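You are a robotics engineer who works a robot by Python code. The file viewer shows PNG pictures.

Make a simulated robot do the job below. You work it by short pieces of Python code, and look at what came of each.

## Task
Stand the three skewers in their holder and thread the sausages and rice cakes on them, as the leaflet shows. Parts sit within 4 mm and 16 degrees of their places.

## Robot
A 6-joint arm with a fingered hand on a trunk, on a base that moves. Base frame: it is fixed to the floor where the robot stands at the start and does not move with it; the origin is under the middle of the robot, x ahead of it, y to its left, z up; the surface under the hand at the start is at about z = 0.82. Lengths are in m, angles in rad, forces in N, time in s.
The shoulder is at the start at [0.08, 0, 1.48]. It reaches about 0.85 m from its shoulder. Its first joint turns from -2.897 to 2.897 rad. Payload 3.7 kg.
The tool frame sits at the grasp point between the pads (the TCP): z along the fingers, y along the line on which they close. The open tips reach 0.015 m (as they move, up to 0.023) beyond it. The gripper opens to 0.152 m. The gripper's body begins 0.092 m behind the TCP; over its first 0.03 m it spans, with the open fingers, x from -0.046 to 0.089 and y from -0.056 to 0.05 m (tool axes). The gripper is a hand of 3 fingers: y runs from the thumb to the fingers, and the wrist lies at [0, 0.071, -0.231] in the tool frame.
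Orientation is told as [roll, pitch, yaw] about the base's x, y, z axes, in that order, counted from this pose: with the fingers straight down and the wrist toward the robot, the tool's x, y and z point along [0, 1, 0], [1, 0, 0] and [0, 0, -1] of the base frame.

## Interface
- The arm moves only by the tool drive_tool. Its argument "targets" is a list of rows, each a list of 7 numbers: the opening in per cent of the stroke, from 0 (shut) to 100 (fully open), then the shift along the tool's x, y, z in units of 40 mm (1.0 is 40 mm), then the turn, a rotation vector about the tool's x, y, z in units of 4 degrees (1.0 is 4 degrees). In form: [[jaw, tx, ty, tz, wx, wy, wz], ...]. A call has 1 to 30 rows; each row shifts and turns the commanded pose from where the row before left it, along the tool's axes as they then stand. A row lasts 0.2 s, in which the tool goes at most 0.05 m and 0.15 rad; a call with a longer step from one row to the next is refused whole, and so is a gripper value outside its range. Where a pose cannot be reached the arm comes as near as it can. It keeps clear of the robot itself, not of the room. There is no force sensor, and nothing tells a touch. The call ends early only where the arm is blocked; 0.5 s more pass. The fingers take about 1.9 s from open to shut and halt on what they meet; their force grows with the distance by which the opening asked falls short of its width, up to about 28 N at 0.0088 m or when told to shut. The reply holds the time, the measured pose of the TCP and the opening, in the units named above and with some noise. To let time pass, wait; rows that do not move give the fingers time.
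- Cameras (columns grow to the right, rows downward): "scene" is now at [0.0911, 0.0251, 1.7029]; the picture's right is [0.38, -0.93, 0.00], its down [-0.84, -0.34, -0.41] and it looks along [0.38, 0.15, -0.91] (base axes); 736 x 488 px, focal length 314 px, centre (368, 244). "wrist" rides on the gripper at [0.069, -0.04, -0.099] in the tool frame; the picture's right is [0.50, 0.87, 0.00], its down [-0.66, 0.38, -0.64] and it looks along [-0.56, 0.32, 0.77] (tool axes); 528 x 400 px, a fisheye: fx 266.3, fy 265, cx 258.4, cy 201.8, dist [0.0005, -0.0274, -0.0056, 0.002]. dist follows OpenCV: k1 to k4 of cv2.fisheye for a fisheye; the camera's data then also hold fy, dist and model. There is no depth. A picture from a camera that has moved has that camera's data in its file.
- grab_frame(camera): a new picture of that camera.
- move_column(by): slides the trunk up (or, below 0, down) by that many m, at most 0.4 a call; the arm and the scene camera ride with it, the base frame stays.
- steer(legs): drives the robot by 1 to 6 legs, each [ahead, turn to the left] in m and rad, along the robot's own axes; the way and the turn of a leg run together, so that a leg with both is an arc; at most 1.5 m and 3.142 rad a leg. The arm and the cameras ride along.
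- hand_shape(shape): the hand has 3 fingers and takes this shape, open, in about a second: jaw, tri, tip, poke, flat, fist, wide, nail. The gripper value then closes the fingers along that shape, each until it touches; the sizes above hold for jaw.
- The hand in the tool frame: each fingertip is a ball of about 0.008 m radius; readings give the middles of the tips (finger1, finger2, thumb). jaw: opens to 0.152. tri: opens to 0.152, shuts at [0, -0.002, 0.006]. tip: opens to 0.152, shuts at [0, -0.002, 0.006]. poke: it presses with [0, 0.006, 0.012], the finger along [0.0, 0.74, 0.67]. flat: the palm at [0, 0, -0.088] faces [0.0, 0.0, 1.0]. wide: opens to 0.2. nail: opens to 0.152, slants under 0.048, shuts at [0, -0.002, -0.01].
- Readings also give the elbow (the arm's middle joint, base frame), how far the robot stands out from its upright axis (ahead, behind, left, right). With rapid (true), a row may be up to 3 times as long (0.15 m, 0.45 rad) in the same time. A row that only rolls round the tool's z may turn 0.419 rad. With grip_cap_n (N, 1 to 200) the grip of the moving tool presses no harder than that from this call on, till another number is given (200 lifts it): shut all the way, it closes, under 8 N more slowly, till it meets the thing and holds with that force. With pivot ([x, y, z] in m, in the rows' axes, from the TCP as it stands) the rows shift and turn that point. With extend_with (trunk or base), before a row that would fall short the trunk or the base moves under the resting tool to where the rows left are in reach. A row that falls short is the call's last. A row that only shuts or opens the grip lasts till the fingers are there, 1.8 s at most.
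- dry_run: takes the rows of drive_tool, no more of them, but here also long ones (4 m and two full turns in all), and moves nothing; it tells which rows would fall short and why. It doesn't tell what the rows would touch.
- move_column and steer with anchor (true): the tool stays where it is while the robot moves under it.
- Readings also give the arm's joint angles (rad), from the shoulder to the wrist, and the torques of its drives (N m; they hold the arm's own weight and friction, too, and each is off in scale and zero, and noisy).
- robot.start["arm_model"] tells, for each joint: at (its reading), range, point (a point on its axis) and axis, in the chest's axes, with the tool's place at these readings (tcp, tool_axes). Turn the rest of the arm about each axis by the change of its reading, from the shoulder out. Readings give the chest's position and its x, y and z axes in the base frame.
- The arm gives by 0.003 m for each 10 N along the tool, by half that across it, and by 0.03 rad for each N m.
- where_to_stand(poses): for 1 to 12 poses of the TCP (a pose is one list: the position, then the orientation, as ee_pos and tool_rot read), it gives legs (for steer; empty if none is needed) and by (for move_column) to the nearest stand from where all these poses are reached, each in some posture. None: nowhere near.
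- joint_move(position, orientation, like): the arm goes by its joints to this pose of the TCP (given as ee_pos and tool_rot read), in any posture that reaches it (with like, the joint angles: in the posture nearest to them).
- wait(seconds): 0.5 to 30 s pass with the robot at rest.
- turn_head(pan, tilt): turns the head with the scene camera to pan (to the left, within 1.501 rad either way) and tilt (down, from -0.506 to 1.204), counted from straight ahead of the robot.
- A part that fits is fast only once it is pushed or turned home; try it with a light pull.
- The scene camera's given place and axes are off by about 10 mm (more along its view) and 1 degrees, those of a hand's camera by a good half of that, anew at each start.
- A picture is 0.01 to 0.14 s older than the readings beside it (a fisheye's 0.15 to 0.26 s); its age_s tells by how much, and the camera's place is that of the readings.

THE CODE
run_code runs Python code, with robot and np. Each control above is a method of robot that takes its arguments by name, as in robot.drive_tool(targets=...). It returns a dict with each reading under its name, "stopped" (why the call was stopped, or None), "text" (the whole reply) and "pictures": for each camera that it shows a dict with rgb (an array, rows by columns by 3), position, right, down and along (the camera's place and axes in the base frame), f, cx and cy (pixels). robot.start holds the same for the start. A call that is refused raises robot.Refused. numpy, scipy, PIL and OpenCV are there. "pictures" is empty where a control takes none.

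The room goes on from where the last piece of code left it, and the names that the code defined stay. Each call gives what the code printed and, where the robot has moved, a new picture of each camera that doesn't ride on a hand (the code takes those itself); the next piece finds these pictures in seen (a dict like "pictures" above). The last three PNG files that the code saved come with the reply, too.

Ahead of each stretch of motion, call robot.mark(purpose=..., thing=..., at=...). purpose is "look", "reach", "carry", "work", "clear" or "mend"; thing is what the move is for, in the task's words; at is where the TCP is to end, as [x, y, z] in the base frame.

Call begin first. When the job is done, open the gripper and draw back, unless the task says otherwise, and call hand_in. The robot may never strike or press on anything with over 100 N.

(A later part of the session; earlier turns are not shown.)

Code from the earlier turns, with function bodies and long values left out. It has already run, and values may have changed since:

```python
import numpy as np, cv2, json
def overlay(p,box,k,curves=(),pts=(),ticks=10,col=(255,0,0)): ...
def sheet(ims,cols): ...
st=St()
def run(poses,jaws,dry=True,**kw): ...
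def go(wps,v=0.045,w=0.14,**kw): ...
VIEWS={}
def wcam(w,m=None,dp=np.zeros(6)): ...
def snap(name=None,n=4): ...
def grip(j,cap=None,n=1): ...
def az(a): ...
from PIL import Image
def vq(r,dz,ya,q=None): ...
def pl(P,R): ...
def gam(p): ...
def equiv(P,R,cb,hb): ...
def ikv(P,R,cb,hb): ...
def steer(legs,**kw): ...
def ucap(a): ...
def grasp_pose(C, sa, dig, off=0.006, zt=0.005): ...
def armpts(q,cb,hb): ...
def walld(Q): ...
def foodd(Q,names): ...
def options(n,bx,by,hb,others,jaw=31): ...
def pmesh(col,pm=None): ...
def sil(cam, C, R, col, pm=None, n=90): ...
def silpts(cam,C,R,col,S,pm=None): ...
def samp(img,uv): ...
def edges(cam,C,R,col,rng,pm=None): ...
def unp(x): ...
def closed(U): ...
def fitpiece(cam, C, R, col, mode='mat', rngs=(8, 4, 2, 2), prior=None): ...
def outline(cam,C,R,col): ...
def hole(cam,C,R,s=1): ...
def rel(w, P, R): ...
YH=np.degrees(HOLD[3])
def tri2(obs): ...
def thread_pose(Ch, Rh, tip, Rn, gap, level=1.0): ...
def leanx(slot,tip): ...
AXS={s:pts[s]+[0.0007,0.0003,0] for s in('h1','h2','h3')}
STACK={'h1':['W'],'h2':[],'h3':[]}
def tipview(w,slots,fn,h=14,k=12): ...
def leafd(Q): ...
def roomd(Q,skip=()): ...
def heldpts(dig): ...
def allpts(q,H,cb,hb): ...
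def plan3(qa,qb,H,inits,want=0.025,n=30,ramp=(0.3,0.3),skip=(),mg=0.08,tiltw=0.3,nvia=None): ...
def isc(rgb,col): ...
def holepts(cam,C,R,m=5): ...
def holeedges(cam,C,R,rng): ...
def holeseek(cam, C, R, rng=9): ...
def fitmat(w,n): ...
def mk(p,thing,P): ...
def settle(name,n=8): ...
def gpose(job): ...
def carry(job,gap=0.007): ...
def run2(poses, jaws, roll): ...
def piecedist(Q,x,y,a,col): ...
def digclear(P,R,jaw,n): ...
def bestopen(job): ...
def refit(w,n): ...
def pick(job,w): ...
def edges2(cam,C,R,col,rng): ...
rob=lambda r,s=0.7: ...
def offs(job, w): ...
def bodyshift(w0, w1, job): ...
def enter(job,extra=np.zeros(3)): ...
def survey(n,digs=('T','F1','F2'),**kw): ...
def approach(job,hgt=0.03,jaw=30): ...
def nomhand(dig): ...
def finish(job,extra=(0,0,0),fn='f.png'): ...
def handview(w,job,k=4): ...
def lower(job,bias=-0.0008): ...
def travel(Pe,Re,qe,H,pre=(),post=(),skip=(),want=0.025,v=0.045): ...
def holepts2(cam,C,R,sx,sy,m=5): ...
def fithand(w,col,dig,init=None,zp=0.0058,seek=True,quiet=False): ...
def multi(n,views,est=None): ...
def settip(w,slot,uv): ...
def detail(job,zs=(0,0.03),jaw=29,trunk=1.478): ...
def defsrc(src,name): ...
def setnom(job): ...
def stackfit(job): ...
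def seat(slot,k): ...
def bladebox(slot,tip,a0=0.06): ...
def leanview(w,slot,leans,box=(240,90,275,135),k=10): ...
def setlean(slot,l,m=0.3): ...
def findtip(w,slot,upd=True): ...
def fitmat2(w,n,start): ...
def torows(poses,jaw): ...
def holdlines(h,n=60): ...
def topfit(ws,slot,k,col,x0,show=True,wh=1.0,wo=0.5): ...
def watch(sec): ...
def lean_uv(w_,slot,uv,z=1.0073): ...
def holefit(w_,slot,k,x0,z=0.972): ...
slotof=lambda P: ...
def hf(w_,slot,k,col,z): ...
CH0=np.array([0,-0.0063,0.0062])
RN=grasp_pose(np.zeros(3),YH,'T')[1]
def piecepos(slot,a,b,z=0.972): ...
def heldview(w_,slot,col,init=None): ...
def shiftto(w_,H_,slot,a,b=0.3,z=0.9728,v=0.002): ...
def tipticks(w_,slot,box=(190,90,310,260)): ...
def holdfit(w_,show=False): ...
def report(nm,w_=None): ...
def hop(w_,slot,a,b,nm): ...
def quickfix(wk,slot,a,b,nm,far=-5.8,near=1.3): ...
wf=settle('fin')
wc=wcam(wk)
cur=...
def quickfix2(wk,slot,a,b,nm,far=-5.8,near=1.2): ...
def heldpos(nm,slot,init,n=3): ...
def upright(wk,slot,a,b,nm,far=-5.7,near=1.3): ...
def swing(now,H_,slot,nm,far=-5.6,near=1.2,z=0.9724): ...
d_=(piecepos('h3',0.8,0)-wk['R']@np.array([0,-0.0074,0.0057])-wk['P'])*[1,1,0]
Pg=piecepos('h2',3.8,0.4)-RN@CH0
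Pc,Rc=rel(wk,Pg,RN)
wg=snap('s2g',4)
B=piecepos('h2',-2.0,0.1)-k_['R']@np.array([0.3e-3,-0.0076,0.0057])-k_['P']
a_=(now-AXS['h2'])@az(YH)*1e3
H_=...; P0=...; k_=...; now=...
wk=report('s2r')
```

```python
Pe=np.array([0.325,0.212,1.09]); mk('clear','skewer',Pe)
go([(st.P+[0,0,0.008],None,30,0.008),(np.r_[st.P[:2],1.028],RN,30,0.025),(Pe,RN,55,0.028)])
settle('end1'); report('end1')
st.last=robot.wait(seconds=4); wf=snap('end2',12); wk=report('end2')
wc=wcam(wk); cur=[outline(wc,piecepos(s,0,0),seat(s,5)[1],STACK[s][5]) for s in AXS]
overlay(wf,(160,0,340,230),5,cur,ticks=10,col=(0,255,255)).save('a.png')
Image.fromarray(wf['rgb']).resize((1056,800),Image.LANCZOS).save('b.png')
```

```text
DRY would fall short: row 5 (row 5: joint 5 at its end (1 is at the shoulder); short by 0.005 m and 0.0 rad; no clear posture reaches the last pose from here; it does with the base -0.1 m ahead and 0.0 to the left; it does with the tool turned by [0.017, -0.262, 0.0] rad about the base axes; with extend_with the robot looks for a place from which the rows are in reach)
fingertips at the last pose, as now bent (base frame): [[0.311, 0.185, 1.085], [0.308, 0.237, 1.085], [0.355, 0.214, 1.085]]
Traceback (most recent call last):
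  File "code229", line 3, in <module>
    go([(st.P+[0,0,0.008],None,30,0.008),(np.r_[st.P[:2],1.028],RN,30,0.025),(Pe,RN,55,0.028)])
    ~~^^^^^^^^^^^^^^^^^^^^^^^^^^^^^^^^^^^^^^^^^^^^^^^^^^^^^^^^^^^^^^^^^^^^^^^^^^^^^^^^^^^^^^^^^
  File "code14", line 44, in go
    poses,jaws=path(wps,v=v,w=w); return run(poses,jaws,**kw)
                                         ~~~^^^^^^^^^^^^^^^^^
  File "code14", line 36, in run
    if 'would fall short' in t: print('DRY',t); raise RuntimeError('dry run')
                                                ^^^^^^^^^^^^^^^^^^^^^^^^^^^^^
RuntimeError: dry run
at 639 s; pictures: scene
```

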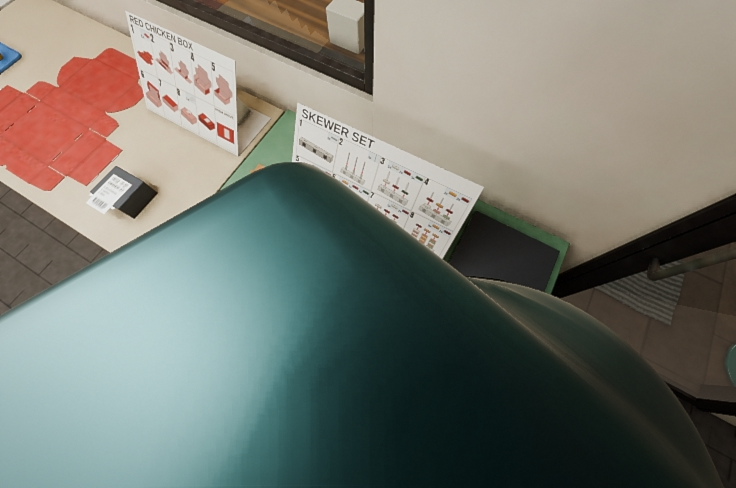

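```python
Pe=np.array([0.328,0.228,1.083]); mk('clear','skewer',Pe)
go([(st.P+[0,0,0.008],None,30,0.008),(np.r_[st.P[:2],1.028],RN,30,0.025),(Pe,RN,55,0.028)])
def all3(w_):
    wk=holdfit(w_); return wk,[holefit(wk,s,5,[a,0.0005,0])[1] for s,a in (('h1',0.0002),('h2',-0.002),('h3',0.0023))]
wk,ims=all3(settle('end1'))
st.last=robot.wait(seconds=4); wf=snap('end2',12); wk,ims2=all3(wf)
sheet(ims+ims2,3).save('a.png')
Image.fromarray(wf['rgb']).resize((1056,800),Image.LANCZOS).save('b.png')
```

```text
t 640.0 cmd [0.328, 0.228, 1.083] err mm [-0.3  0.3  0.5] rot [ 0.    -0.003  0.   ] gap 0.0799
  n [44, 98, 12, 0] dp mm [-0.4  0.1  0.1] mrad [1.5 2.7 1.4] grow 0.26
h1 top piece along 0.0 across 0.2 twist 3.0
h2 top piece along -2.0 across 1.1 twist 1.2
h3 top piece along 2.2 across 0.1 twist -0.4
  n [45, 98, 11, 0] dp mm [-0.3  0.2  0.1] mrad [1.9 2.4 1.2] grow 0.28
h1 top piece along 0.1 across 0.3 twist 3.0
h2 top piece along -2.1 across 1.0 twist 0.7
h3 top piece along 2.0 across -0.1 twist 3.9
at 644 s; pictures: scene, a.png, b.png
```

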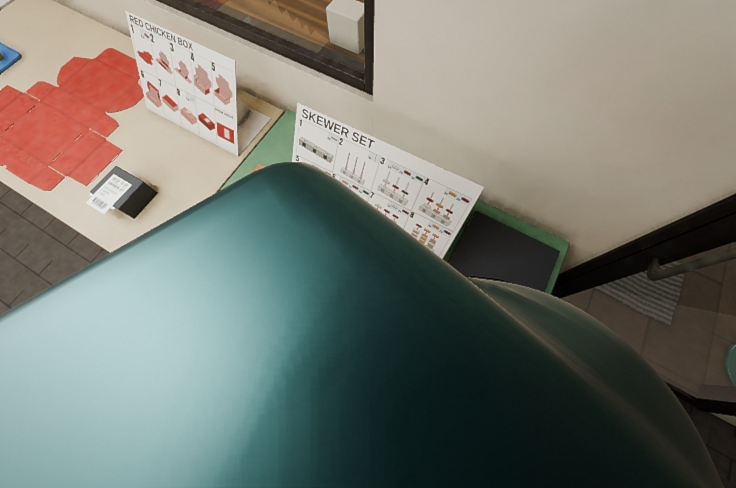

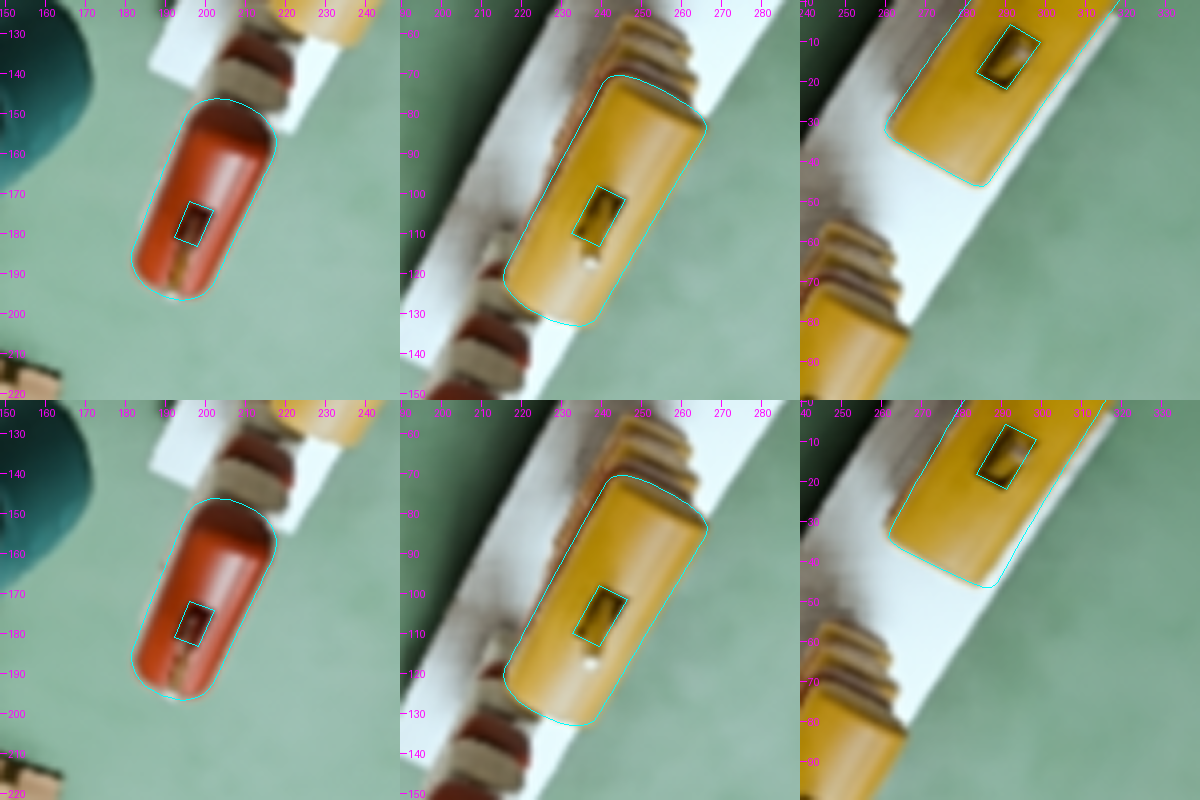

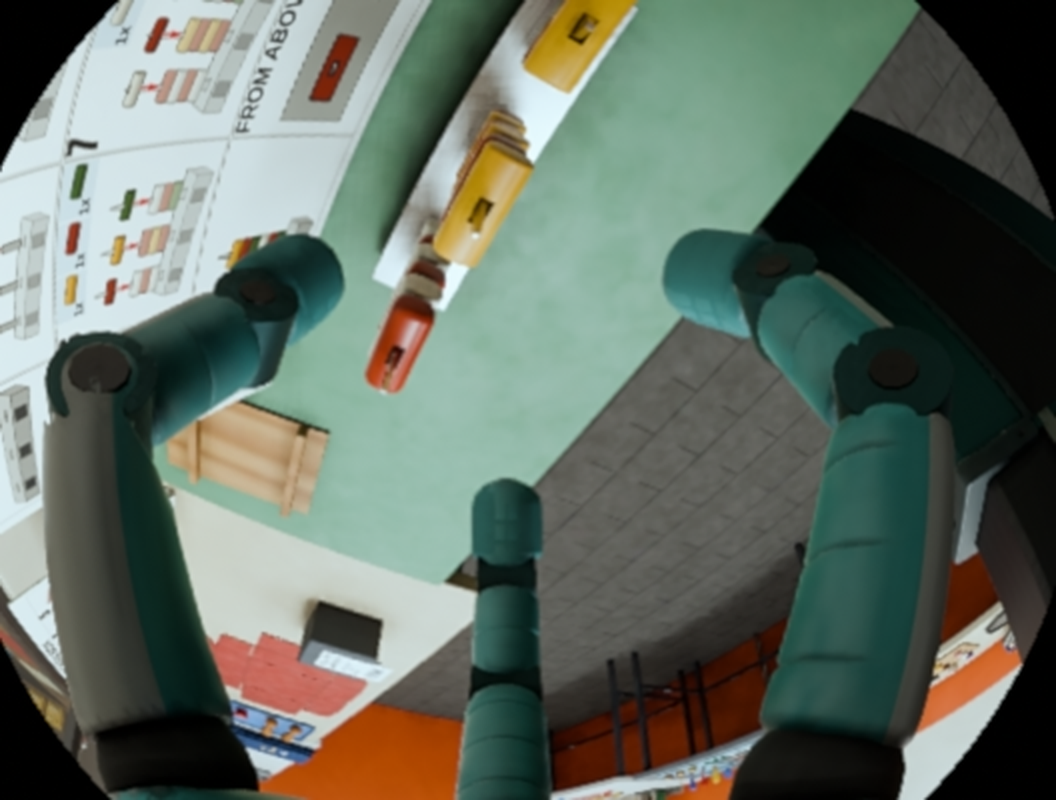

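Request:
hand_in()

```text
Handed in.
```

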